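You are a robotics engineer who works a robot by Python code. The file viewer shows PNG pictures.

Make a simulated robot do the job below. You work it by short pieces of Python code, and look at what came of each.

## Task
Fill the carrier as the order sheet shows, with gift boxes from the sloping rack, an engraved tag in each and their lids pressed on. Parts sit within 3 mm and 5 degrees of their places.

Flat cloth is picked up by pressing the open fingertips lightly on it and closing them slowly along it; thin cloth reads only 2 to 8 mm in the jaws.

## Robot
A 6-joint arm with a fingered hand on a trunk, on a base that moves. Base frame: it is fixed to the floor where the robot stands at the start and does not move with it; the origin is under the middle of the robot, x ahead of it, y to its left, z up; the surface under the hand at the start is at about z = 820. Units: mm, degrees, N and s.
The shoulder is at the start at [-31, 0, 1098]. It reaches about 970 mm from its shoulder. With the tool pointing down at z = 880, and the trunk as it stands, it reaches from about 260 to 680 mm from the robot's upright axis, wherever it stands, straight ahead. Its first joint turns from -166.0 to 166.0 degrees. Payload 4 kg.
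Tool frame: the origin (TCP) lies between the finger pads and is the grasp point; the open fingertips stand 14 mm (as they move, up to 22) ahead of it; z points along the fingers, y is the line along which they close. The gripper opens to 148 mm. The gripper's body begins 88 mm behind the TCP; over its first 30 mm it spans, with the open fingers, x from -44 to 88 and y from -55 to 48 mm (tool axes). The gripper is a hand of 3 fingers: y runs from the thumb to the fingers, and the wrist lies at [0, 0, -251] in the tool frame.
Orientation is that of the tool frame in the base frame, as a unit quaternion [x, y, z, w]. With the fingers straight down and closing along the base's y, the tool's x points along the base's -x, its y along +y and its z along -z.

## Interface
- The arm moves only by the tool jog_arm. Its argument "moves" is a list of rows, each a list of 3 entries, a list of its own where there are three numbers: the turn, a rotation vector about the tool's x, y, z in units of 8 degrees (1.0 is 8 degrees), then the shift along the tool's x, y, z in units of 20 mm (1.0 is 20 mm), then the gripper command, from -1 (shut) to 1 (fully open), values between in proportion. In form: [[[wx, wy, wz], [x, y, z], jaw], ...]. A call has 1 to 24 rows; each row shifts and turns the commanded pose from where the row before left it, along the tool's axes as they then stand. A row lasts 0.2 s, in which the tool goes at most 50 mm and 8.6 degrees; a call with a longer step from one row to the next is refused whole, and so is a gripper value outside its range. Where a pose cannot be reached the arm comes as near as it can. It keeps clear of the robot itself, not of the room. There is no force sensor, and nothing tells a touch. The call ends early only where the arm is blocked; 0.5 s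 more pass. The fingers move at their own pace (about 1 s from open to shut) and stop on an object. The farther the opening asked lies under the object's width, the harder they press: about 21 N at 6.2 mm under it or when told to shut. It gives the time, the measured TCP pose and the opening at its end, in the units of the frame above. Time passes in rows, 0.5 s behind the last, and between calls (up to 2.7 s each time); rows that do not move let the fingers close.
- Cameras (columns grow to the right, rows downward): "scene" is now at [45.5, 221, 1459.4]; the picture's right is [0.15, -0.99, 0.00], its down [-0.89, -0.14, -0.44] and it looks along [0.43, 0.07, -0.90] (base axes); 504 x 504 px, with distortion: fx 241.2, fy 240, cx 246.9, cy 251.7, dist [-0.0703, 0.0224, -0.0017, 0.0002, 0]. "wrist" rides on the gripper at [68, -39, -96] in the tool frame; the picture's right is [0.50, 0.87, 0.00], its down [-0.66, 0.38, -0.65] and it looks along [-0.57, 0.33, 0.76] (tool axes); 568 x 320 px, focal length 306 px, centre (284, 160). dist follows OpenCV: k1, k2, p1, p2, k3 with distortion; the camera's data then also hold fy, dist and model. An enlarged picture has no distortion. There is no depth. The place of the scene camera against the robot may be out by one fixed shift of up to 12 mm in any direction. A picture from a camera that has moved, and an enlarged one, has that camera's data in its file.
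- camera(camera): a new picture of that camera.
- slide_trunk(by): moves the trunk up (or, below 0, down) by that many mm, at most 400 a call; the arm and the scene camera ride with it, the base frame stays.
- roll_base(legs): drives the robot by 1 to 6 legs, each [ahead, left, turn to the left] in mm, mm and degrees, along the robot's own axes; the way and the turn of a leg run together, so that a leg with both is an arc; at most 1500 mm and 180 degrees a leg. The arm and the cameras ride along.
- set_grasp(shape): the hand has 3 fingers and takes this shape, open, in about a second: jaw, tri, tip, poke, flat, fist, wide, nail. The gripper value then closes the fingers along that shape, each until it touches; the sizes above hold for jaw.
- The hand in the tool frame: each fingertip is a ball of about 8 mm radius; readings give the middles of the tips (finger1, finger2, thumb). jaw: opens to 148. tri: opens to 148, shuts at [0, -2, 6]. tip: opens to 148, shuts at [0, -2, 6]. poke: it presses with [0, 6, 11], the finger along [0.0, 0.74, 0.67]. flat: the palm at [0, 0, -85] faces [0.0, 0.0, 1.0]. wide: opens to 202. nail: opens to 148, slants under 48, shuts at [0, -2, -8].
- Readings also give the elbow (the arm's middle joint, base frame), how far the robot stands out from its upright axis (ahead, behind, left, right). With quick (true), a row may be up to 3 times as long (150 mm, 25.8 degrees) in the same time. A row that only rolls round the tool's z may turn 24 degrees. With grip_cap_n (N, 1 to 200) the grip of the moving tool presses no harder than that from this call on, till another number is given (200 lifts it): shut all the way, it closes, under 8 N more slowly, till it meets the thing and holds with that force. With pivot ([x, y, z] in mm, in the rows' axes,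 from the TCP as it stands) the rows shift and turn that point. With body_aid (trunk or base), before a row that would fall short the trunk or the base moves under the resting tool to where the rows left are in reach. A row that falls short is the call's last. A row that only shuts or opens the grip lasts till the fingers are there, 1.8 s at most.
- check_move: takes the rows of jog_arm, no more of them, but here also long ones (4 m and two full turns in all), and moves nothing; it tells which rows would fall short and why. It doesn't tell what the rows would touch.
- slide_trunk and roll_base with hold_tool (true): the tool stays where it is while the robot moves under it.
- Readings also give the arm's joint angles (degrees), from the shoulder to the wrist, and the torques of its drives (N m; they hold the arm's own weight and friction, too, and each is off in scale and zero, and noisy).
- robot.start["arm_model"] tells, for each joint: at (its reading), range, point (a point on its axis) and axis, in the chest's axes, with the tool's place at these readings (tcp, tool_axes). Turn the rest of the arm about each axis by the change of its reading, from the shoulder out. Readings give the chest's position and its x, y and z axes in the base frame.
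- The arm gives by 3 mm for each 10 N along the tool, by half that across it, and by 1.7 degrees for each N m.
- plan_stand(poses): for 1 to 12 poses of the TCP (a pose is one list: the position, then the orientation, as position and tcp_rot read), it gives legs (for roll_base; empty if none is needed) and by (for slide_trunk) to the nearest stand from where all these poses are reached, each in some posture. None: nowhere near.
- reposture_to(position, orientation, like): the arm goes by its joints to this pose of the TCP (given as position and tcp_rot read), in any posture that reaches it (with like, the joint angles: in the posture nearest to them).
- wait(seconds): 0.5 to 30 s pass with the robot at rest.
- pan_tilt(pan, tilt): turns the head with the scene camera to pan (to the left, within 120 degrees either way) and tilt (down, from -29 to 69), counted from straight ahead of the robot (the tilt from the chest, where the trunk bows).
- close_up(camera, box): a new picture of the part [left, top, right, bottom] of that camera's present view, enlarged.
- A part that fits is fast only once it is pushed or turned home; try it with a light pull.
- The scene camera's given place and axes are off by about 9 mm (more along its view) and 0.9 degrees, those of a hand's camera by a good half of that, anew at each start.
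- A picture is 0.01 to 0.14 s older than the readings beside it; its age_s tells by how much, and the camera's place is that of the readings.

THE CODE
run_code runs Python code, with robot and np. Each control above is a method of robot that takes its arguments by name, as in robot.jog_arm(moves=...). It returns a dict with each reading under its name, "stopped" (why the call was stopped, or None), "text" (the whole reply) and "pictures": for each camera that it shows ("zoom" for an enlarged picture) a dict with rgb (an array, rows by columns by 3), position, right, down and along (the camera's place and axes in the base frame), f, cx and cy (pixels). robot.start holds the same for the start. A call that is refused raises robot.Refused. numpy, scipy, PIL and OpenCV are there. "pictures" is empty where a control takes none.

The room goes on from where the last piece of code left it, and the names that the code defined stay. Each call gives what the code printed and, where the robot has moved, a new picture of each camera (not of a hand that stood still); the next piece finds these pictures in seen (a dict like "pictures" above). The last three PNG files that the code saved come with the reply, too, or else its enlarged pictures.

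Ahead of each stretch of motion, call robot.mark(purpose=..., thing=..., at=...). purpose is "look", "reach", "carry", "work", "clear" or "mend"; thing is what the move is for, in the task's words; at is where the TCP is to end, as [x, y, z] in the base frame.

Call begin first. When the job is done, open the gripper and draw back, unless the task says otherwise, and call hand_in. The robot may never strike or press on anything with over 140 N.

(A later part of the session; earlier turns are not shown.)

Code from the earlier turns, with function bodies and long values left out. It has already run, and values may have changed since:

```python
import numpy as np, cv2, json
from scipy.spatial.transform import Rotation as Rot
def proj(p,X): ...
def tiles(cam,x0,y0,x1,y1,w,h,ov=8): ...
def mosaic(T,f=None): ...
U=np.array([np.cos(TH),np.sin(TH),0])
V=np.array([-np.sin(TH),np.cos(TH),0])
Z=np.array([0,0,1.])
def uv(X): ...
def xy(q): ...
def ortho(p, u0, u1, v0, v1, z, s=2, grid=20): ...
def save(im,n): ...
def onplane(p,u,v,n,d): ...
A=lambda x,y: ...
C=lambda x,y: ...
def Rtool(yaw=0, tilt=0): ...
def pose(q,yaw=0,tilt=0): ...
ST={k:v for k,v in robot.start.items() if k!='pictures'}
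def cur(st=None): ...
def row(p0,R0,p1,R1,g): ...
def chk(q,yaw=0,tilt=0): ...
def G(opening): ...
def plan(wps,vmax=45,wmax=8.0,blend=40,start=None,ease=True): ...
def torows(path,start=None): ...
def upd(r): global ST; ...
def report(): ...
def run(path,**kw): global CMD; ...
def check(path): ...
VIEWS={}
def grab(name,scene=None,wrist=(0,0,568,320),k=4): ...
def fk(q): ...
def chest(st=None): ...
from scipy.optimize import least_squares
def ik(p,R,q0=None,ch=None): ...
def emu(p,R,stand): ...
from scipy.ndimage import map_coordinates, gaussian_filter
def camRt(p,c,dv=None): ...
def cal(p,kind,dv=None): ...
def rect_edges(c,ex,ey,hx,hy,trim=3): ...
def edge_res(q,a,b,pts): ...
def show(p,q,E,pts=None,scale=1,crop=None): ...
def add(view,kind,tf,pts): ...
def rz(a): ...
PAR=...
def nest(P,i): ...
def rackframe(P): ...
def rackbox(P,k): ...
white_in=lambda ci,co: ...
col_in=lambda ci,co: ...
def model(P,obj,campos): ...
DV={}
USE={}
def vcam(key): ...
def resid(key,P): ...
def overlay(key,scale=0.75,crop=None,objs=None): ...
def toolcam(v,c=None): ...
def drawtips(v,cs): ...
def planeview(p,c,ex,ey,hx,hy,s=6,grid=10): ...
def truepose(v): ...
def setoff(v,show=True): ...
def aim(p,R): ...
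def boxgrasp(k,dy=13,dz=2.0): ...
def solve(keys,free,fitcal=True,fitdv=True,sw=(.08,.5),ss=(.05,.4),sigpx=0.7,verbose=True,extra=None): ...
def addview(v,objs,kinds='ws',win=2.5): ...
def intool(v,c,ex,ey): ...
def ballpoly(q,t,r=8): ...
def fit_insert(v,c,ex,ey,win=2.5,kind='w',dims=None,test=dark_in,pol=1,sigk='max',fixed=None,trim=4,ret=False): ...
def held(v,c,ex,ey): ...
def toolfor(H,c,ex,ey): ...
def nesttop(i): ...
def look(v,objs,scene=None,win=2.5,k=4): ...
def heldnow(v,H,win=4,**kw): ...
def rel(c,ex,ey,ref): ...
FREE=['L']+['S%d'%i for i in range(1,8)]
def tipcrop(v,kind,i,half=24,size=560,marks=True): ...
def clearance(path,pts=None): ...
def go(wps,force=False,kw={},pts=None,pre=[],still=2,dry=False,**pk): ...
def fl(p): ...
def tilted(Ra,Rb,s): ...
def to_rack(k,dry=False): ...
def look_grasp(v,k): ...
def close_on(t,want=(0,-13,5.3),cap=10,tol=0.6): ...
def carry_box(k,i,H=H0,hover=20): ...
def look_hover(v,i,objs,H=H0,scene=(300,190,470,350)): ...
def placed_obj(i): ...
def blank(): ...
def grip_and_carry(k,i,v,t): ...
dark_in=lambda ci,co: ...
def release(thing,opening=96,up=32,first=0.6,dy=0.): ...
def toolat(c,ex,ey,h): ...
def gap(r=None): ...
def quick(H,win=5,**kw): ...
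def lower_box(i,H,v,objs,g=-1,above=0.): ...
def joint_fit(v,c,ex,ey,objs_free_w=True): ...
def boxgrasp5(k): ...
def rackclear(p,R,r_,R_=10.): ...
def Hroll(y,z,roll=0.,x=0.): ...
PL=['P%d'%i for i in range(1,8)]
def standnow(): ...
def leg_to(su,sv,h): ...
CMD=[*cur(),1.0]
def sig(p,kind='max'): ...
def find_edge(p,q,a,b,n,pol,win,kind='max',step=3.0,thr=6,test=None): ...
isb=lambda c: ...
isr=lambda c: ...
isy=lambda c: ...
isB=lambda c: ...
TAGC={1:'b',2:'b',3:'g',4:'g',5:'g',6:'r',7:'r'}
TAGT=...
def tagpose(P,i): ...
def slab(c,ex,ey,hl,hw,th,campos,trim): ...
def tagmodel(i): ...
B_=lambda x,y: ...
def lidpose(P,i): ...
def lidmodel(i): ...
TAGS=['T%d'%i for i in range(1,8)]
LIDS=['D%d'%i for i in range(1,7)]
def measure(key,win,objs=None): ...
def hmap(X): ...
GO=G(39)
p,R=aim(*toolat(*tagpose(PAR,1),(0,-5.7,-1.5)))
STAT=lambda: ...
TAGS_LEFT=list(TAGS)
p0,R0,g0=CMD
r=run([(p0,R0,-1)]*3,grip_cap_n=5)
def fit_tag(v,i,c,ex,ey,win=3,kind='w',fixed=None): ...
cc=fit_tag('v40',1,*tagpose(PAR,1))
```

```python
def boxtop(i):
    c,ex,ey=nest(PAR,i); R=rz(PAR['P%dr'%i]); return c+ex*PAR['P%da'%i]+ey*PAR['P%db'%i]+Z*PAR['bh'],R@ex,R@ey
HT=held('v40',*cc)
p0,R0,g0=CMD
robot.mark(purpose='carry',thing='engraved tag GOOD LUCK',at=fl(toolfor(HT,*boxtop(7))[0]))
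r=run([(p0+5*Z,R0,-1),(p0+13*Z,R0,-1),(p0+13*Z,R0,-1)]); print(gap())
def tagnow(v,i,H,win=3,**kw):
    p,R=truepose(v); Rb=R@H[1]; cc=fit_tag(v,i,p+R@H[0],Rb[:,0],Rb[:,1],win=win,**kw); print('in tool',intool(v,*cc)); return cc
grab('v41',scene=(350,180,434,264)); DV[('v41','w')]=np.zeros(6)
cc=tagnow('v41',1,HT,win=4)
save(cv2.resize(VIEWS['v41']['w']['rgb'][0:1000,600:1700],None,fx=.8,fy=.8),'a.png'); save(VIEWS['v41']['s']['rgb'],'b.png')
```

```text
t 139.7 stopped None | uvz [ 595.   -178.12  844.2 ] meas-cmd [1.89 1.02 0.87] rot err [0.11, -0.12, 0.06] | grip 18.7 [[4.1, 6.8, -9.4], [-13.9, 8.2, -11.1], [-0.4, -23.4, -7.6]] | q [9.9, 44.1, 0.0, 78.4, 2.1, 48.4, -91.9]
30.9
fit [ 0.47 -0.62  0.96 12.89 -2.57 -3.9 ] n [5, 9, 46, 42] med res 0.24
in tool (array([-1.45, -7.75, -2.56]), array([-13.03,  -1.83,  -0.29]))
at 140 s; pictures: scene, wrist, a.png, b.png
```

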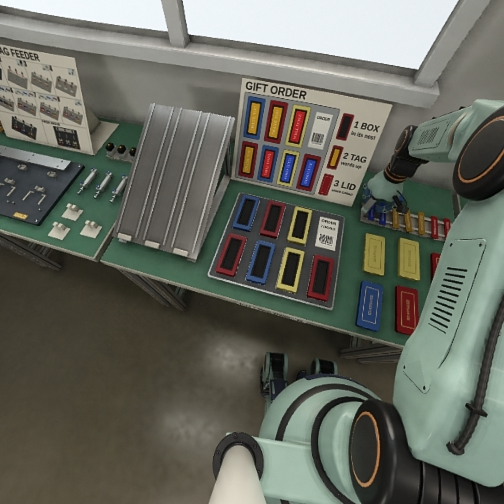

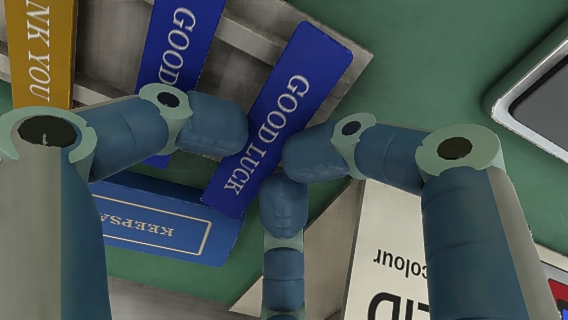

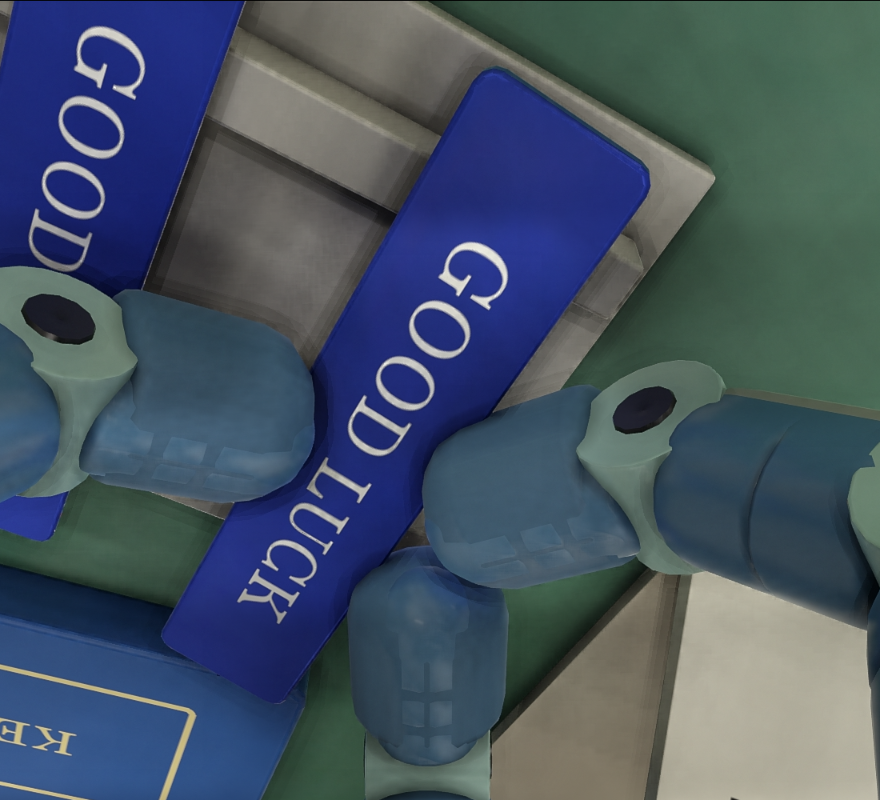

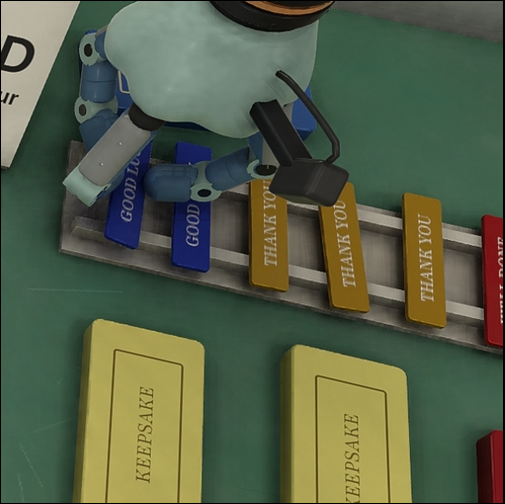

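```python
HT=held('v41',*cc)
def tag_goal(H,i,dz,frac=0.5):
    """tool pose that puts the tag's top dz over the box's top; only a part of its roll in the hand is taken out"""
    c,ex,ey=boxtop(i); rv=Rot.from_matrix(H[1]@np.diag([-1.,1,-1])).as_rotvec(); rv[0]*=frac
    H2=(H[0],Rot.from_rotvec(rv).as_matrix()@np.diag([-1.,1,-1])); return toolfor(H2,c+dz*Z,ex,ey)
p,R=tag_goal(HT,7,3.0); p0,R0,_=CMD
TAGPTS=[[a,b,4] for a in(-44,44) for b in(-18,3)]
def clearance(path,pts=None):
    out=[]; nail=ST['shape']=='nail'
    for p,R,g in path:
        r_=max(8,(g+1)*37+8) if g>-1 else (24 if nail else 48); zb=2 if nail and r_<33 else 15
        P_=[[.866*r_,.5*r_+10,zb],[-.866*r_,.5*r_+10,zb],[0,-r_-10,zb],[-.866*r_-10,.5*r_,zb],[68,-39,-70],[-62,42,-40]]+list(pts or [])
        X=p+np.array(P_)@R.T; out.append(int((X[:,2]-hmap(X)).min()))
    return out
path=go([(p0+25*Z-20*U,R0,-1,16),(xy([480,-160,885]),tilted(R0,R,.4),-1,35),(p+36*Z,R,-1,35),(p+13*Z,R,-1,16)],blend=30,pts=TAGPTS,dry=True)
r=run(path); print(gap())
TAGS_LEFT.remove('T1')
look('v42',PL+['L']+LIDS,scene=(280,230,364,314))
cc=tagnow('v42',1,HT); print('tag - box',rel(*cc,boxtop(7)))
cs=fit_tag('v42',1,*cc,kind='s',win=2,fixed=[10,10,.01,.01,.01,10]); print('scene - wrist',uv(cs[0]-cc[0]))
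save(cv2.resize(VIEWS['v42']['w']['rgb'][0:1000,500:1800],None,fx=.8,fy=.8),'a.png'); save(VIEWS['v42']['s']['rgb'],'b.png')
```

```text
rows 14 clear [10, 20, 30, 36, 42, 45, 45, 32, 30, 29, 28, 22, 11, 4]
t 143.0 stopped None | uvz [318.12 -49.23 857.3 ] meas-cmd [1.03 2.05 1.04] rot err [0.23, 0.21, 0.0] | grip 18.6 [[4.1, 6.8, -9.4], [-13.9, 8.2, -11.1], [-0.4, -23.4, -7.6]] | q [-13.9, 18.4, 0.0, 131.8, -16.6, 26.4, -53.0]
30.9

('v42', 'w') 38 rms 0.31 med 0.24 [ 0.02  0.02  0.05 -0.39  0.57  0.48]
('v42', 's') 25 rms 0.19 med 0.11 [ 0.01 -0.   -0.    0.04 -0.07  0.17]
true-cmd [0.88 1.56 0.62] [ 0.17  0.23 -0.  ]
fit [ 0.07 -0.02  0.44  1.17 -1.61 -0.18] n [9, 9, 46, 42] med res 0.45
in tool (array([-1.51, -7.87, -2.99]), array([-14.21,  -3.42,   0.05]))
tag - box (array([ 0.96,  1.49, 17.02]), array([ 7.85, -1.39, -0.39]))
fit [-0.96 -0.32  0.   -0.    0.   -1.14] n [0, 9, 20, 25] med res 0.33
scene - wrist [-0.96 -0.31 -0.07]
at 143 s; pictures: scene, wrist, a.png, b.png
```

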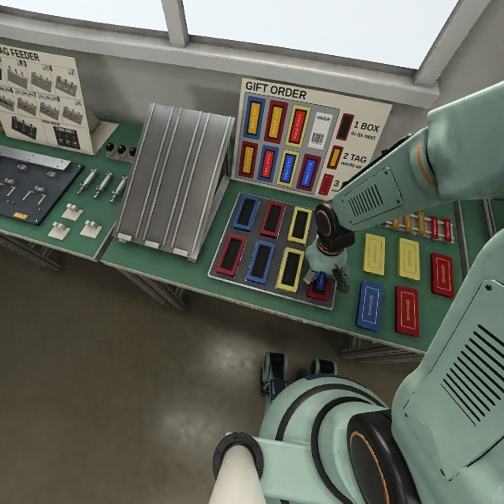

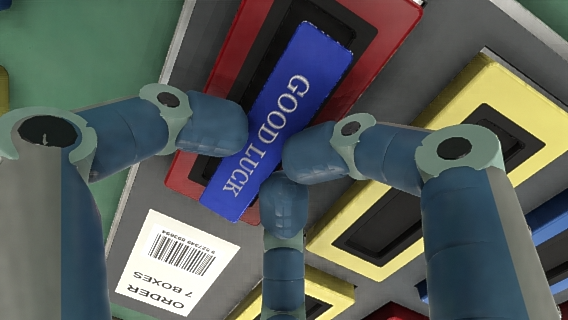

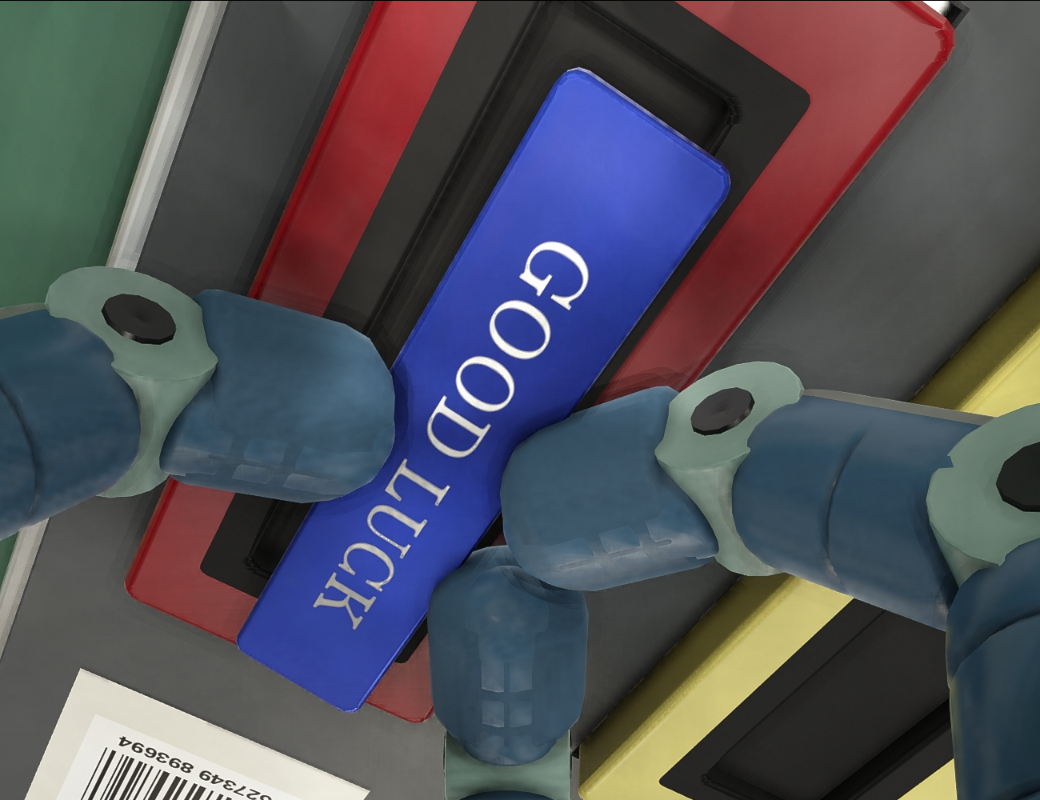

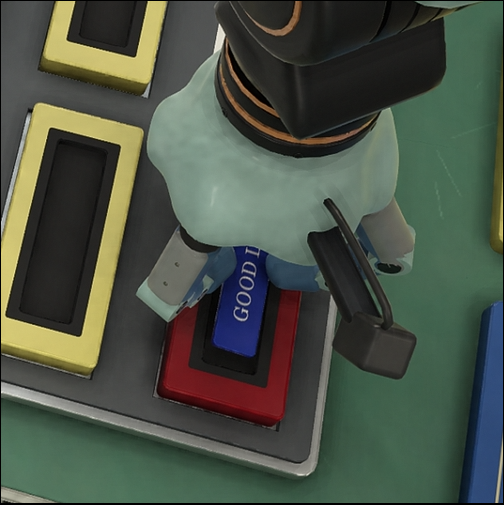

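```python
def joint_tag(v,i,cc):
    c,ex,ey=cc; R0=np.stack([ex,ey,np.cross(ex,ey)],1); kd,test=TAGT[TAGC[i]]
    def pose_(x): R=R0@Rot.from_rotvec(np.radians(x[3:])).as_matrix(); return c+R0@x[:3],R[:,0],R[:,1]
    qs=[vcam((v,k)) for k in 'ws']; x=np.zeros(6)
    E=lambda x,q: slab(*pose_(x),PAR['tl']/2,PAR['tw']/2,PAR['tt'],q['position'],2.5)
    pts=[[find_edge(VIEWS[v][k],q,a,b,n,-1,1.8,test=test,step=1.5,kind=kd,thr=3) for a,b,n in E(x,q)] for k,q in zip('ws',qs)]
    s=least_squares(lambda x:np.concatenate([edge_res(q,a,b,P_)/w for q,pp,w in zip(qs,pts,(2.5,0.6)) for (a,b,n),P_ in zip(E(x,q),pp)]+[x/np.array([5,5,2,3,2,5])]),x,loss='soft_l1',f_scale=0.7)
    print('joint',s.x,[[len(a) for a in pp] for pp in pts]); return pose_(s.x)
cj=joint_tag('v42',1,cc); print(intool('v42',*cj),rel(*cj,boxtop(7)))
HT=held('v42',*cj)
p,R=aim(*tag_goal(HT,7,3.3,frac=0.5))
r=go([(p+6*Z,R,-1,6),(p,R,-1,4)],blend=2,ease=False,still=3,pts=TAGPTS)
look('v43',PL+['L']+LIDS,scene=(280,230,364,314))
cc=joint_tag('v43',1,tagnow('v43',1,HT)); print('tag - box',rel(*cc,boxtop(7)),ST['joint torques'],VIEWS['v42']['st']['joint torques'])
save(cv2.resize(VIEWS['v43']['w']['rgb'][0:1000,500:1800],None,fx=.8,fy=.8),'a.png')
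```

```text
joint [-0.17  0.02 -0.25 -1.62 -0.62 -0.03] [[9, 9, 49, 44], [0, 9, 20, 25]]
(array([-1.35, -7.79, -2.74]), array([-12.59,  -4.03,   0.21])) (array([ 0.79,  1.54, 16.78]), array([ 6.24, -2.  , -0.49]))
rows 3 clear [-1, -6, -10]
t 144.3 stopped None | uvz [316.83 -52.49 843.8 ] meas-cmd [0.7  0.34 0.96] rot err [0.14, 0.13, 0.22] | grip 18.7 [[4.1, 6.8, -9.4], [-13.9, 8.2, -11.1], [-0.4, -23.4, -7.6]] | q [-13.1, 21.0, 0.0, 130.7, -15.1, 26.3, -55.7]

('v43', 'w') 29 rms 0.32 med 0.28 [0.   0.02 0.1  0.28 1.17 0.23]
('v43', 's') 25 rms 0.15 med 0.09 [-0.    0.   -0.01  0.06 -0.03  0.14]
true-cmd [1.17 0.8  0.87] [0.1  0.12 0.11]
fit [ 0.2  -0.09  0.52  2.39  0.53 -0.09] n [9, 9, 46, 42] med res 0.43
in tool (array([-1.51, -8.  , -3.24]), array([-14.99,  -3.5 ,   0.16]))
joint [ 0.03  0.02 -0.51 -1.62 -0.71 -0.02] [[9, 9, 48, 44], [0, 9, 22, 25]]
tag - box (array([ 0.52, -0.8 ,  3.57]), array([ 7.  , -0.29, -0.24])) [-0.2, -14.69, -0.04, -2.8, -0.02, 0.18, 0.06] [0.04, -14.44, -0.16, -2.69, 0.11, 0.1, 0.05]
at 144 s; pictures: scene, wrist, a.png
```

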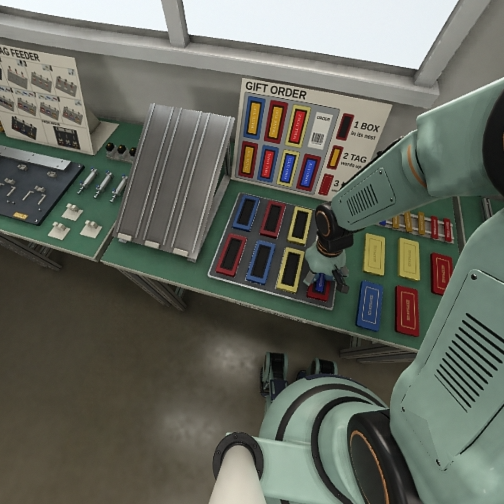

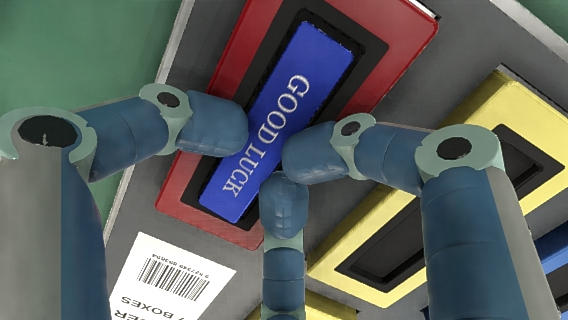

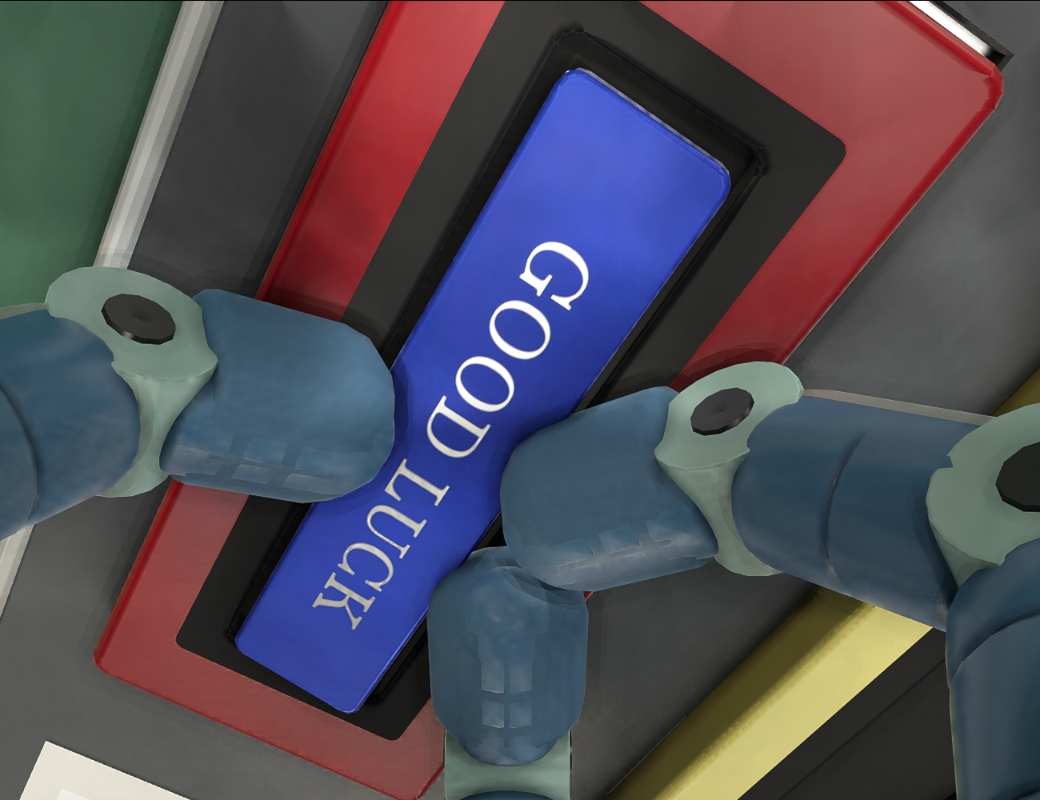

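```python
p0,R0,_=CMD; p1=p0+0.9*V-0.3*U
robot.mark(purpose='clear',thing='engraved tag GOOD LUCK',at=fl(p1+25*Z))
GO=G(39)
r=run([(p1,R0,-1),(p1,R0,-1),(p1+0.5*Z,R0,G(30)),(p1+1.5*Z,R0,GO),(p1+2.5*Z,R0,GO),(p1+10*Z,R0,GO),(p1+25*Z,R0,GO)])
look('v44',PL+['L']+LIDS)
def tag_in_box(v,i,b,win=3):
    c,ex,ey=boxtop(b); cc=fit_tag(v,i,c-2.7*Z,ex,ey,win=win,fixed=[5,5,3,6,3,5]); print('tag in box',b,rel(*cc,boxtop(b)))
tag_in_box('v44',1,7)
save(cv2.resize(VIEWS['v44']['w']['rgb'][0:1000,500:1800],None,fx=.8,fy=.8),'a.png')
```

```text
t 146.7 stopped None | uvz [316.13 -51.1  868.9 ] meas-cmd [0.3  0.83 1.06] rot err [0.09, -0.11, 0.01] | grip 40.6 [[24.1, 13.0, -8.5], [-25.6, 15.4, -8.1], [-0.3, -27.7, -7.6]] | q [-13.4, 17.1, 0.0, 130.8, -13.4, 29.9, -57.3]

('v44', 'w') 40 rms 0.25 med 0.21 [-0.05  0.01  0.13 -0.17  1.18  0.36]
true-cmd [0.69 0.6  0.21] [ 0.2  -0.04  0.11]
fit [-1.54  0.94  2.51  0.94  1.65  1.03] n [9, 9, 55, 52] med res 0.28
tag in box 7 (array([-1.54,  0.94, -0.19]), array([0.94, 1.65, 1.03]))
at 147 s; pictures: scene, wrist, a.png
```

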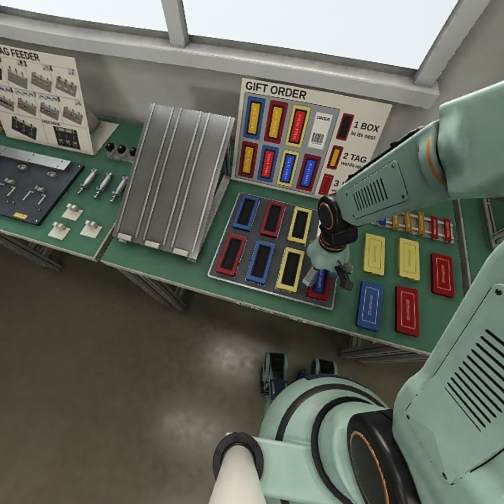

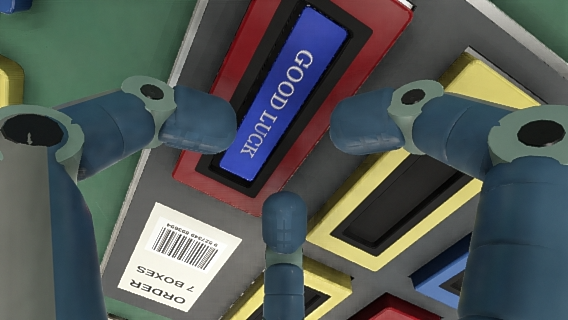

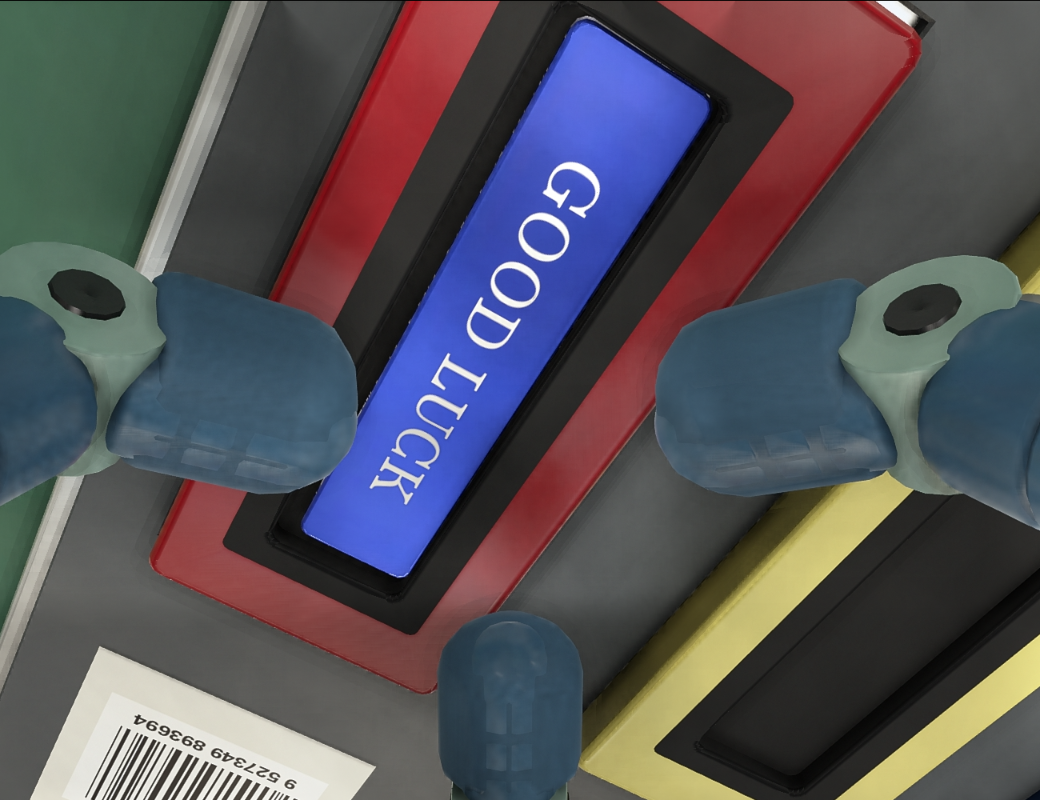

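```python
VIEWS['v44']['s']=mosaic(tiles('scene',280,230,364,314,84,84,12)); k=('v44','s'); USE[k]=PL+['L']; DV[k]=DV[('v43','s')].copy(); measure(k,2); solve([k],[],fitcal=False)
def make_template(v,cc,kind='w',hl=36,hw=7.5,s=8):
    xs=np.arange(-hl,hl,1/s); ys=np.arange(-hw,hw,1/s); XX,YY=np.meshgrid(xs,ys,indexing='ij')
    q=vcam((v,kind)); m=proj(q,(cc[0]+XX[...,None]*cc[1]+YY[...,None]*cc[2]).reshape(-1,3)).reshape(*XX.shape,2).astype(np.float32)
    return XX,YY,cv2.remap(q['rgb'],m[...,0],m[...,1],cv2.INTER_LINEAR)
def letters(rgb):
    a=rgb.astype(np.float32); return a.min(-1)/(a.max(-1)+15)      # white letters on a coloured ground, whatever the exposure
def fit_text(views,T,cc,prior=(5,5,3,8,4,5),verbose=True):
    XX,YY,im=T; t=letters(im); c,ex,ey=cc; R0=np.stack([ex,ey,np.cross(ex,ey)],1); x=np.zeros(6)
    def pose_(x): R=R0@Rot.from_rotvec(np.radians(x[3:])).as_matrix(); return c+R0@x[:3],R[:,0],R[:,1]
    for blur in (0.9,0.35,0.15):
        D=[]
        for key in views:
            q=vcam(key); dist=(c-q['position'])@q['along']; ppm=q['f']/dist; b=max(blur,0.9/ppm)
            L=cv2.GaussianBlur(letters(q['rgb']),(0,0),max(0.3,np.sqrt(max(0.01,(b*ppm)**2-0.6))));  tb=cv2.GaussianBlur(t,(0,0),b*8); st=max(2,int(b*8))
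            D.append((q,L,tb[::st,::st].ravel(),XX[::st,::st].ravel(),YY[::st,::st].ravel()))
        def f(x):
            c_,a_,b_=pose_(x); out=[]
            for q,L,tb,X_,Y_ in D:
                m=proj(q,c_+X_[:,None]*a_+Y_[:,None]*b_); w=map_coordinates(L,[m[:,1],m[:,0]],order=1,mode='nearest')
                w=w-np.median(w); t0=tb-np.median(tb); gain=np.clip((w@t0)/(t0@t0),0.4,2.0); out.append((w/gain-t0)/0.06*min(1,np.sqrt(1500/len(w))))
            return np.concatenate(out+[x/np.array(prior)])
        s=least_squares(f,x,loss='cauchy',f_scale=1.0,diff_step=None,x_scale=[1,1,1,5,2,2],jac='3-point' if False else lambda x:np.stack([(f(x+e)-f(x-e))/(2*e.sum()) for e in np.diag([.03,.03,.03,.2,.05,.05])],1),max_nfev=30); x=s.x
    if verbose: print('text fit',x,'res %.2f'%np.median(np.abs(s.fun)))
    return pose_(x)
TPL={'b':make_template('v39',tagpose(PAR,1))}
save(np.vstack([np.rot90(TPL['b'][2]),np.rot90(make_template('v38',tagpose(PAR,1))[2])]),'c.png')
c,ex,ey=boxtop(7)
for vs in ([('v44','w')],[('v44','w'),('v44','s')]):
    cc=fit_text(vs,TPL['b'],(c-1.5*ex+1*ey,rz(1)@ex,rz(1)@ey)); print(rel(*cc,boxtop(7)))
for v in('v41','v42','v43'):
    p,R=truepose(v); Rb=R@HT[1]; print(v,intool(v,*fit_text([(v,'w')],TPL['b'],(p+R@HT[0],Rb[:,0],Rb[:,1]))))
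save(np.hstack([planeview(vcam(('v44',k)),c,ex,ey,56,22,s=9,grid=5) for k in 'ws']),'a.png')
```

```text
('v44', 's') 25 rms 0.11 med 0.05 [-0.    0.   -0.    0.06 -0.01  0.07]
text fit [ 0.3   0.14 -2.31 -0.01  0.14 -0.27] res 0.09
(array([-1.21,  1.15, -2.31]), array([-0.01,  0.14,  0.73]))
text fit [-0.05  0.03 -1.51  0.07  0.83 -0.22] res 0.10
(array([-1.55,  1.03, -1.51]), array([0.06, 0.83, 0.78]))
text fit [ 0.4  -0.06 -1.11  0.39  1.31  0.14] res 0.05
v41 (array([-1.82, -7.61, -1.67]), array([-12.98,  -2.74,  -0.09]))
text fit [ 0.6  -0.08 -1.04  1.82 -0.61 -0.1 ] res 0.08
v42 (array([-2.02, -7.65, -1.75]), array([-14.42,  -4.63,   0.32]))
text fit [ 0.61 -0.11 -1.01  2.03 -0.71 -0.21] res 0.07
v43 (array([-2.02, -7.69, -1.78]), array([-14.63,  -4.72,   0.42]))
at 147 s; pictures: c.png, a.png
```

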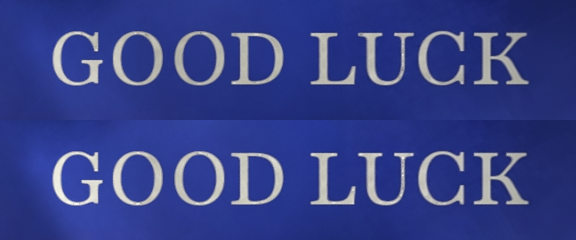

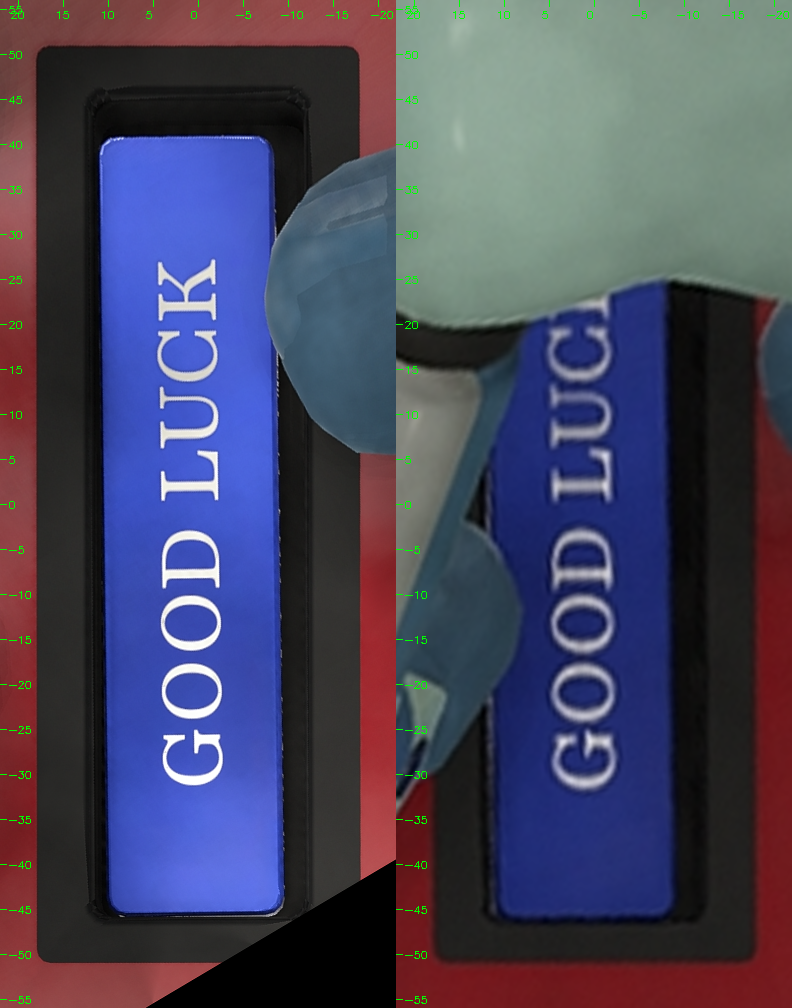

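```python
NAME={'b':'engraved tag GOOD LUCK','g':'engraved tag THANK YOU','r':'engraved tag WELL DONE'}
def to_tag(i,v,dry=False,bias=(-0.9,-0.6,0.3)):
    p,R=toolat(*tagpose(PAR,i),(0,-5.5,-1.2)); p0,R0,_=CMD
    robot.mark(purpose='reach',thing=NAME[TAGC[i]],at=fl(p)); p=p+xy(bias)
    q0,q=uv(p0),uv(p); f=np.clip(45/np.linalg.norm((q-q0)[:2]),0,.4)
    a=p0+(p-p0)*f; a[2]=882; b=p+(p0-p)*f; b[2]=878
    if q0[0]>400: a=a-10*U; b=b-25*U
    path=go([(a,tilted(R0,R,.2),GO,40),(b,R,GO,44),(p+22*Z,R,GO,28),(p+7*Z,R,GO,13),(p,R,GO,5)],blend=22,still=3,dry=True)
    if dry: return
    run(path)
    look(v,STAT()); t=intool(v,*tagpose(PAR,i)); print('tag in tool',t,ST['joint torques']); return t
t=to_tag(2,'v45')
save(cv2.resize(VIEWS['v45']['w']['rgb'][0:1000,500:1800],None,fx=.6,fy=.6),'a.png')
```

```text
rows 13 clear [21, 29, 30, 30, 42, 42, 42, 36, 25, 12, 2, -2, -4]
t 150.0 stopped None | uvz [ 597.42 -218.97  831.1 ] meas-cmd [ 1.44  2.45 -0.66] rot err [0.11, -0.02, 0.04] | grip 40.0 [[24.1, 13.0, -8.5], [-23.8, 13.5, -7.8], [-0.3, -27.7, -7.6]] | q [13.8, 46.5, 0.0, 76.1, 3.0, 48.8, -98.7]

('v45', 'w') 25 rms 0.94 med 0.26 [-0.1  -0.03 -0.02 -0.03 -0.05  0.59]
true-cmd [ 1.4   0.54 -0.65] [ 0.16 -0.14  0.06]
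tag in tool (array([ 0.5 , -5.43, -1.57]), array([0.16, 0.15, 0.06])) [1.34, -22.39, -0.1, -4.78, -0.04, 0.1, 0.12]
at 150 s; pictures: scene, wrist, a.png
```

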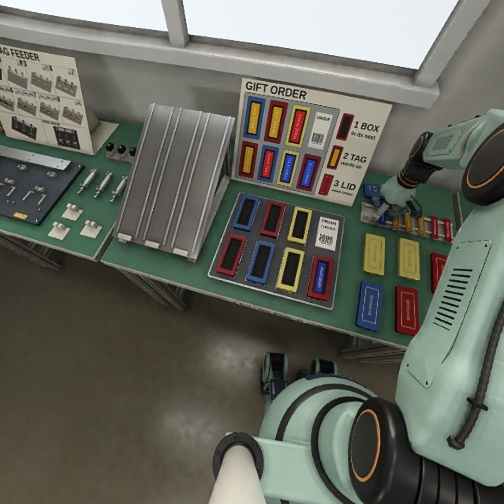

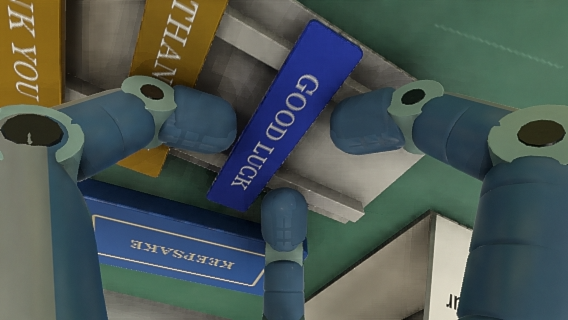

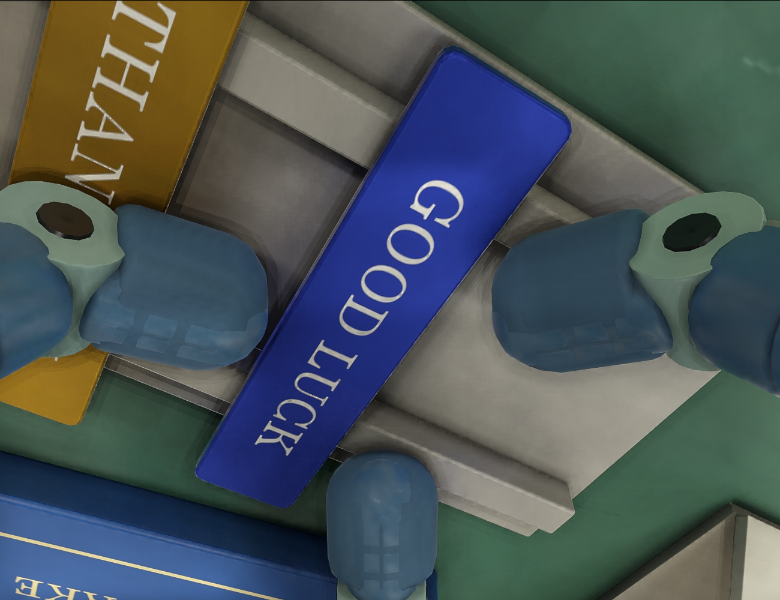

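```python
GT=G(22)
def text_in_hand(v,i,H,**kw):
    p,R=truepose(v); Rb=R@H[1]; cc=fit_text([(v,'w')],TPL[TAGC[i]],(p+R@H[0],Rb[:,0],Rb[:,1]),**kw); print('in tool',intool(v,*cc)); return cc
def pinch_lift(i,b,v):
    p0,R0,g0=CMD
    r=run([(p0,R0,GT)]*3,grip_cap_n=5); print(gap())
    robot.mark(purpose='carry',thing=NAME[TAGC[i]],at=fl(boxtop(b)[0]+7*V))
    r=run([(p0+5*Z,R0,GT),(p0+13*Z,R0,GT)]); print(gap())
    grab(v,k=3); DV[(v,'w')]=np.zeros(6)
    cc=tagnow(v,i,Hroll(-6.5,-1.5,-5),win=4); cc=text_in_hand(v,i,held(v,*cc)); return held(v,*cc)
HT=pinch_lift(2,6,'v46')
save(cv2.resize(VIEWS['v46']['w']['rgb'][0:750,375:1350],None,fx=.8,fy=.8),'a.png')
```

```text
t 151.6 stopped None | uvz [ 597.3  -219.03  831.1 ] meas-cmd [ 1.31  2.39 -0.66] rot err [0.13, 0.1, 0.04] | grip 24.9 [[13.8, 9.3, -9.5], [-13.9, 10.6, -8.9], [0.1, -22.4, -8.5]] | q [13.8, 46.5, 0.0, 76.1, 2.9, 48.9, -98.6]
32.349999999999994
t 152.5 stopped None | uvz [ 597.17 -221.94  843.8 ] meas-cmd [ 1.19 -0.52 -0.96] rot err [0.13, 0.1, 0.04] | grip 23.2 [[13.3, 9.3, -9.5], [-13.9, 9.5, -9.1], [-0.4, -22.0, -8.1]] | q [13.9, 45.3, 0.0, 76.1, 2.9, 50.1, -98.7]
31.4
fit [-0.38  1.   -0.96 -1.51 -1.22 -0.29] n [9, 9, 45, 42] med res 0.18
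in tool (array([ 0.38, -5.42, -0.63]), array([-3.49, -1.21,  0.34]))
text fit [ 0.07 -0.11  0.2  -0.8   0.13 -0.  ] res 0.10
in tool (array([ 0.32, -5.55, -0.82]), array([-2.7 , -1.08,  0.35]))
at 152 s; pictures: scene, wrist, a.png
```

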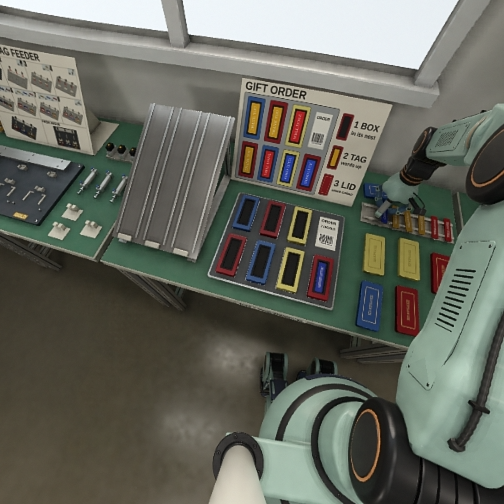

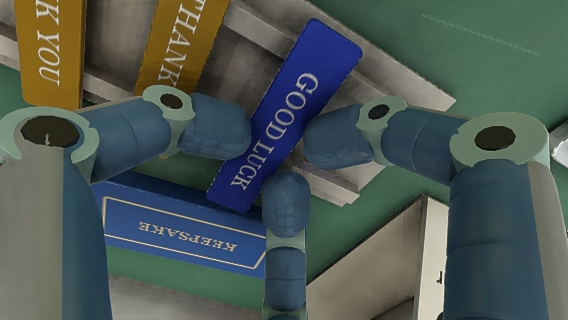

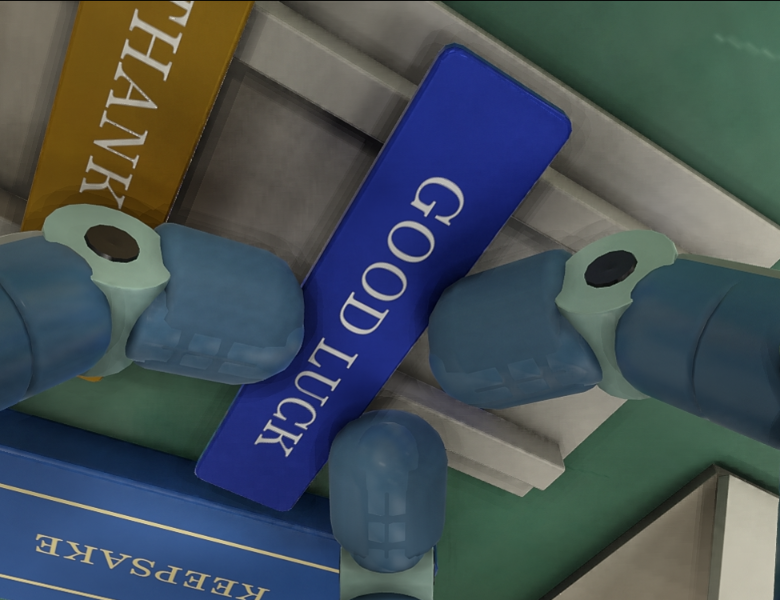

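```python
def carry_tag(i,b,H,v,scene=True):
    p,R=tag_goal(H,b,2.4); p0,R0,_=CMD; q0,q=uv(p0),uv(p); p=p-xy([0.8,0.8,0])
    wps=[(p0+22*Z-22*U,R0,GT,18)]
    if q[0]>400: wps.append((xy([520,min(-150,q0[1]+80),884]),tilted(R0,R,.3),GT,40))
    f=np.clip(40/np.linalg.norm((q-q0)[:2]),0,.4); bb=p+(wps[-1][0]-p)*f; bb[2]=880
    wps+=[(bb,R,GT,42),(p+11*Z,R,GT,18)]
    run(go(wps,blend=28,pts=TAGPTS,dry=True)); print(gap())
    TAGS_LEFT.remove('T%d'%i)
    look(v,PL+FREE+LIDS); cc=text_in_hand(v,i,H); print('tag - box',rel(*cc,boxtop(b))); return held(v,*cc)
HT=carry_tag(2,6,HT,'v47'); blank()
```

```text
rows 14 clear [12, 22, 29, 31, 32, 24, 23, 25, 26, 28, 24, 17, 9, 5]
t 155.7 stopped None | uvz [318.45  32.86 857.1 ] meas-cmd [-0.02  1.44  1.02] rot err [0.01, -0.05, 0.31] | grip 23.6 [[13.4, 9.3, -9.5], [-13.4, 9.1, -10.5], [-0.4, -22.0, -8.1]] | q [-22.6, 20.6, 0.0, 127.5, -9.6, 25.5, -51.8]
31.2

('v47', 'w') 41 rms 0.42 med 0.25 [ 0.03 -0.03 -0.01 -0.67  0.3  -1.06]
true-cmd [1.14 0.79 0.14] [-0.09 -0.1   0.21]
text fit [ 0.1   0.24 -0.06  1.83  0.09  0.12] res 0.29
in tool (array([ 0.22, -5.31, -0.78]), array([-4.53, -1.  ,  0.21]))
tag - box (array([ 0.45,  0.23, 13.5 ]), array([ 3.1 , -0.  ,  0.31]))
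at 156 s; pictures: scene, wrist, a.png
```

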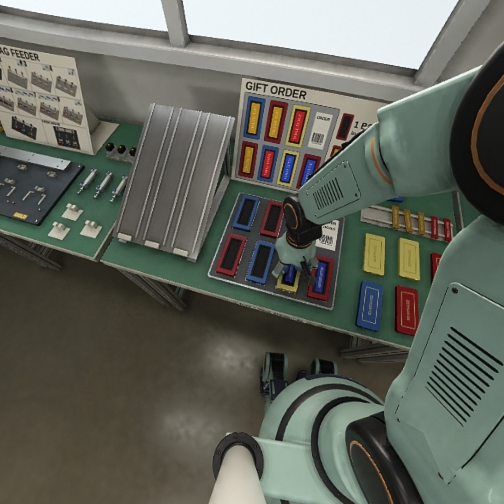

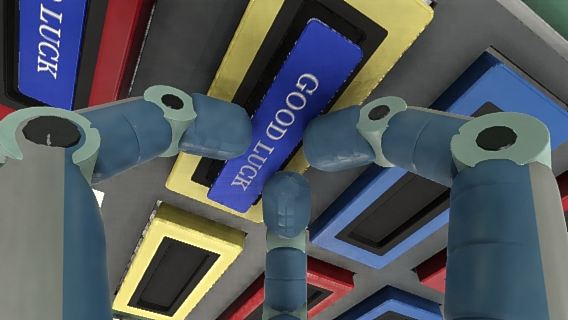

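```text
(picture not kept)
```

```python
def seated(v,i,b):
    c,ex,ey=boxtop(b)
    c0=fit_tag(v,i,c-2.0*Z,ex,ey,win=3,fixed=[5,5,.3,1,1,5])
    cc=fit_text([(v,'w')],TPL[TAGC[i]],c0); e=rel(*cc,boxtop(b)); print('tag in box',b,e); return e
def drop_tag(i,b,H,v):
    p,R=aim(*tag_goal(H,b,2.2,frac=0.3))
    go([(p+5*Z,R,GT,6),(p,R,GT,4)],blend=2,ease=False,still=3,pts=TAGPTS)
    look(v,PL+FREE+LIDS); cc=text_in_hand(v,i,H); e=rel(*cc,boxtop(b)); print('tag - box',e,ST['joint torques'])
    if np.abs(e[0][:2]).max()>2.5 or abs(e[1][2])>1.5: print('NOT RELEASED'); return
    p0,R0,_=CMD; d=-xy([e[0][0],e[0][1]+0.2,0]); rows=[]; p1=p0
    if np.abs(uv(d)).max()>0.5: p1=p0+d; rows=[(p1,R0,GT)]*2
    robot.mark(purpose='clear',thing=NAME[TAGC[i]],at=fl(p1+25*Z))
    run(rows+[(p1+0.3*Z,R0,G(30)),(p1+0.8*Z,R0,GO),(p1+2*Z,R0,GO),(p1+10*Z,R0,GO),(p1+25*Z,R0,GO)])
    look(v+'b',PL+FREE+LIDS); seated(v+'b',i,b)
    save(cv2.resize(VIEWS[v+'b']['w']['rgb'][0:1000,500:1800],None,fx=.6,fy=.6),'a.png')
drop_tag(2,6,HT,'v48')
```

```text
rows 3 clear [0, -3, -6]
t 157.0 stopped None | uvz [318.96  33.11 845.4 ] meas-cmd [0.9  1.92 0.61] rot err [0.04, -0.09, 0.07] | grip 23.6 [[13.4, 9.3, -9.5], [-13.4, 9.1, -10.5], [-0.4, -22.0, -8.1]] | q [-22.4, 22.2, 0.0, 127.7, -10.1, 23.8, -50.9]

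('v48', 'w') 33 rms 0.44 med 0.29 [ 0.08  0.04 -0.1   0.97 -0.74  1.17]
true-cmd [1.09 0.85 0.35] [-0.09 -0.1   0.05]
text fit [-0.   -0.01  0.03 -0.02  0.02 -0.  ] res 0.25
in tool (array([ 0.22, -5.33, -0.8 ]), array([-4.51, -0.98,  0.21]))
tag - box (array([-0.06,  0.05,  2.43]), array([ 3.15,  0.02, -0.18])) [-0.67, -15.41, -0.3, -3.13, 0.05, 0.09, 0.07]
t 159.3 stopped None | uvz [320.    32.13 869.7 ] meas-cmd [ 1.95  0.94 -0.09] rot err [0.02, -0.2, 0.07] | grip 39.0 [[24.2, 13.3, -8.6], [-24.3, 13.8, -8.7], [0.5, -28.0, -9.4]] | q [-22.7, 18.5, 0.0, 127.6, -8.9, 27.5, -52.0]

('v48b', 'w') 60 rms 0.53 med 0.28 [-0.05 -0.04  0.05  0.16  0.85 -0.14]
true-cmd [0.98 0.58 0.34] [-0.04 -0.2   0.05]
fit [-0.15  0.72  0.65  0.43  0.29  0.33] n [9, 8, 55, 47] med res 0.21
text fit [ 0.19  0.01 -0.82 -0.45 -0.18 -0.16] res 0.15
tag in box 6 (array([ 0.04,  0.74, -2.17]), array([-0.02,  0.11,  0.17]))
at 159 s; pictures: scene, wrist, a.png
```

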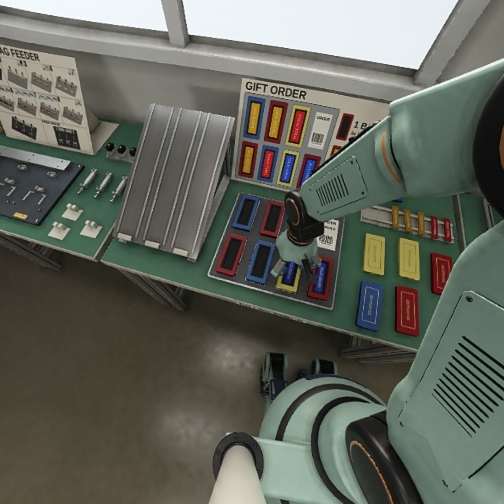

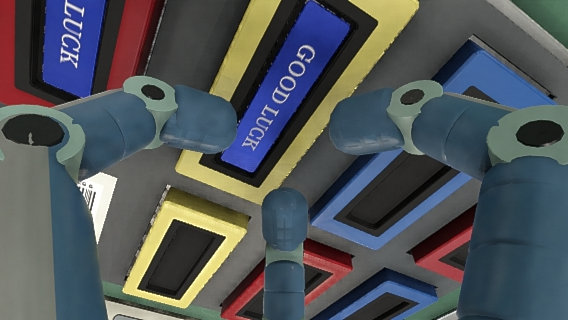

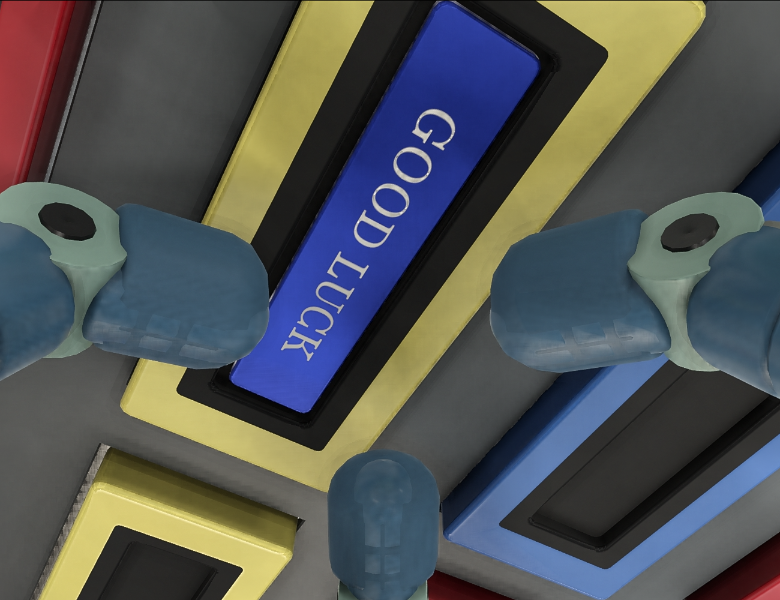

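```python
t=to_tag(3,'v49')
TPL['g']=make_template('v49',tagpose(PAR,3))
save(np.rot90(TPL['g'][2]),'c.png'); save(cv2.resize(VIEWS['v49']['w']['rgb'][0:1000,500:1800],None,fx=.5,fy=.5),'a.png')
```

```text
rows 14 clear [25, 32, 32, 32, 31, 43, 42, 42, 39, 28, 14, 2, -1, -4]
t 162.8 stopped None | uvz [ 596.31 -261.92  832.5 ] meas-cmd [1.73 1.58 0.74] rot err [0.0, 0.0, 0.04] | grip 39.1 [[24.2, 13.3, -8.6], [-24.3, 13.8, -8.7], [0.5, -28.0, -9.4]] | q [17.7, 47.3, 0.0, 74.6, 3.5, 49.7, -103.3]

('v49', 'w') 27 rms 1.41 med 0.49 [-0.16 -0.04 -0.04 -0.92 -1.87  0.09]
true-cmd [ 1.67  0.33 -0.61] [-0.03 -0.14 -0.05]
tag in tool (array([ 0.76, -5.22, -1.5 ]), array([-0.04,  0.14, -0.05])) [1.48, -23.07, 0.06, -5.14, 0.0, 0.01, 0.08]
at 163 s; pictures: scene, wrist, c.png, a.png
```

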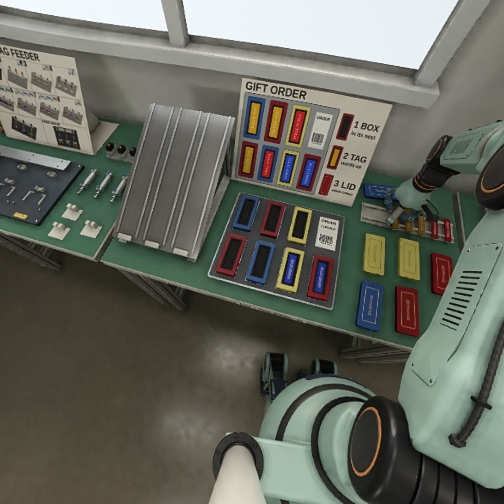

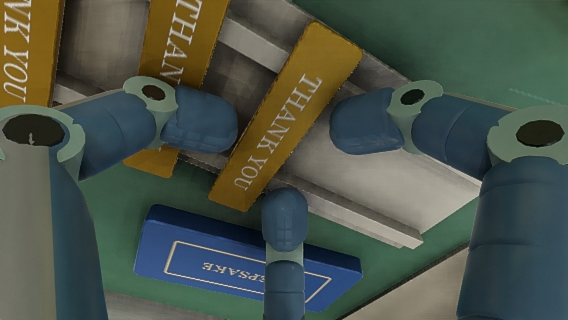

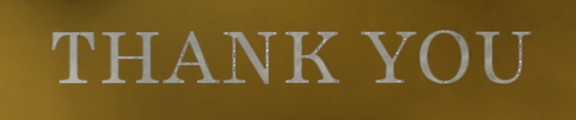

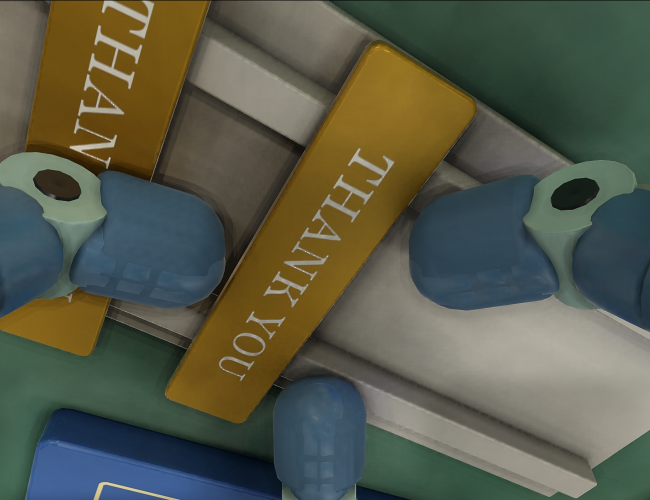

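```python
HT=pinch_lift(3,4,'v50'); blank()
```

```text
t 164.4 stopped None | uvz [ 596.25 -262.11  832.8 ] meas-cmd [1.66 1.39 1.04] rot err [0.0, 0.0, 0.04] | grip 23.6 [[14.6, 9.7, -8.2], [-13.6, 9.9, -10.1], [-0.2, -21.7, -8.8]] | q [17.7, 47.2, 0.0, 74.6, 3.5, 49.8, -103.3]
31.5
t 165.3 stopped None | uvz [ 596.6  -261.06  845.7 ] meas-cmd [2.01 2.44 0.94] rot err [0.0, 0.0, 0.04] | grip 23.5 [[14.6, 9.7, -8.2], [-15.1, 10.9, -8.6], [-0.2, -21.7, -8.8]] | q [17.8, 46.0, 0.0, 74.8, 3.5, 50.9, -103.3]
32.0
fit [-0.33  1.49 -1.02 -4.46 -0.25 -0.24] n [9, 9, 47, 42] med res 0.20
in tool (array([ 0.33, -4.92, -0.61]), array([-0.54, -0.24,  0.25]))
text fit [-0.19 -0.35  0.44  0.35  0.43  0.06] res 0.04
in tool (array([ 0.52, -5.28, -1.05]), array([-0.89,  0.2 ,  0.19]))
at 165 s; pictures: scene, wrist, a.png
```

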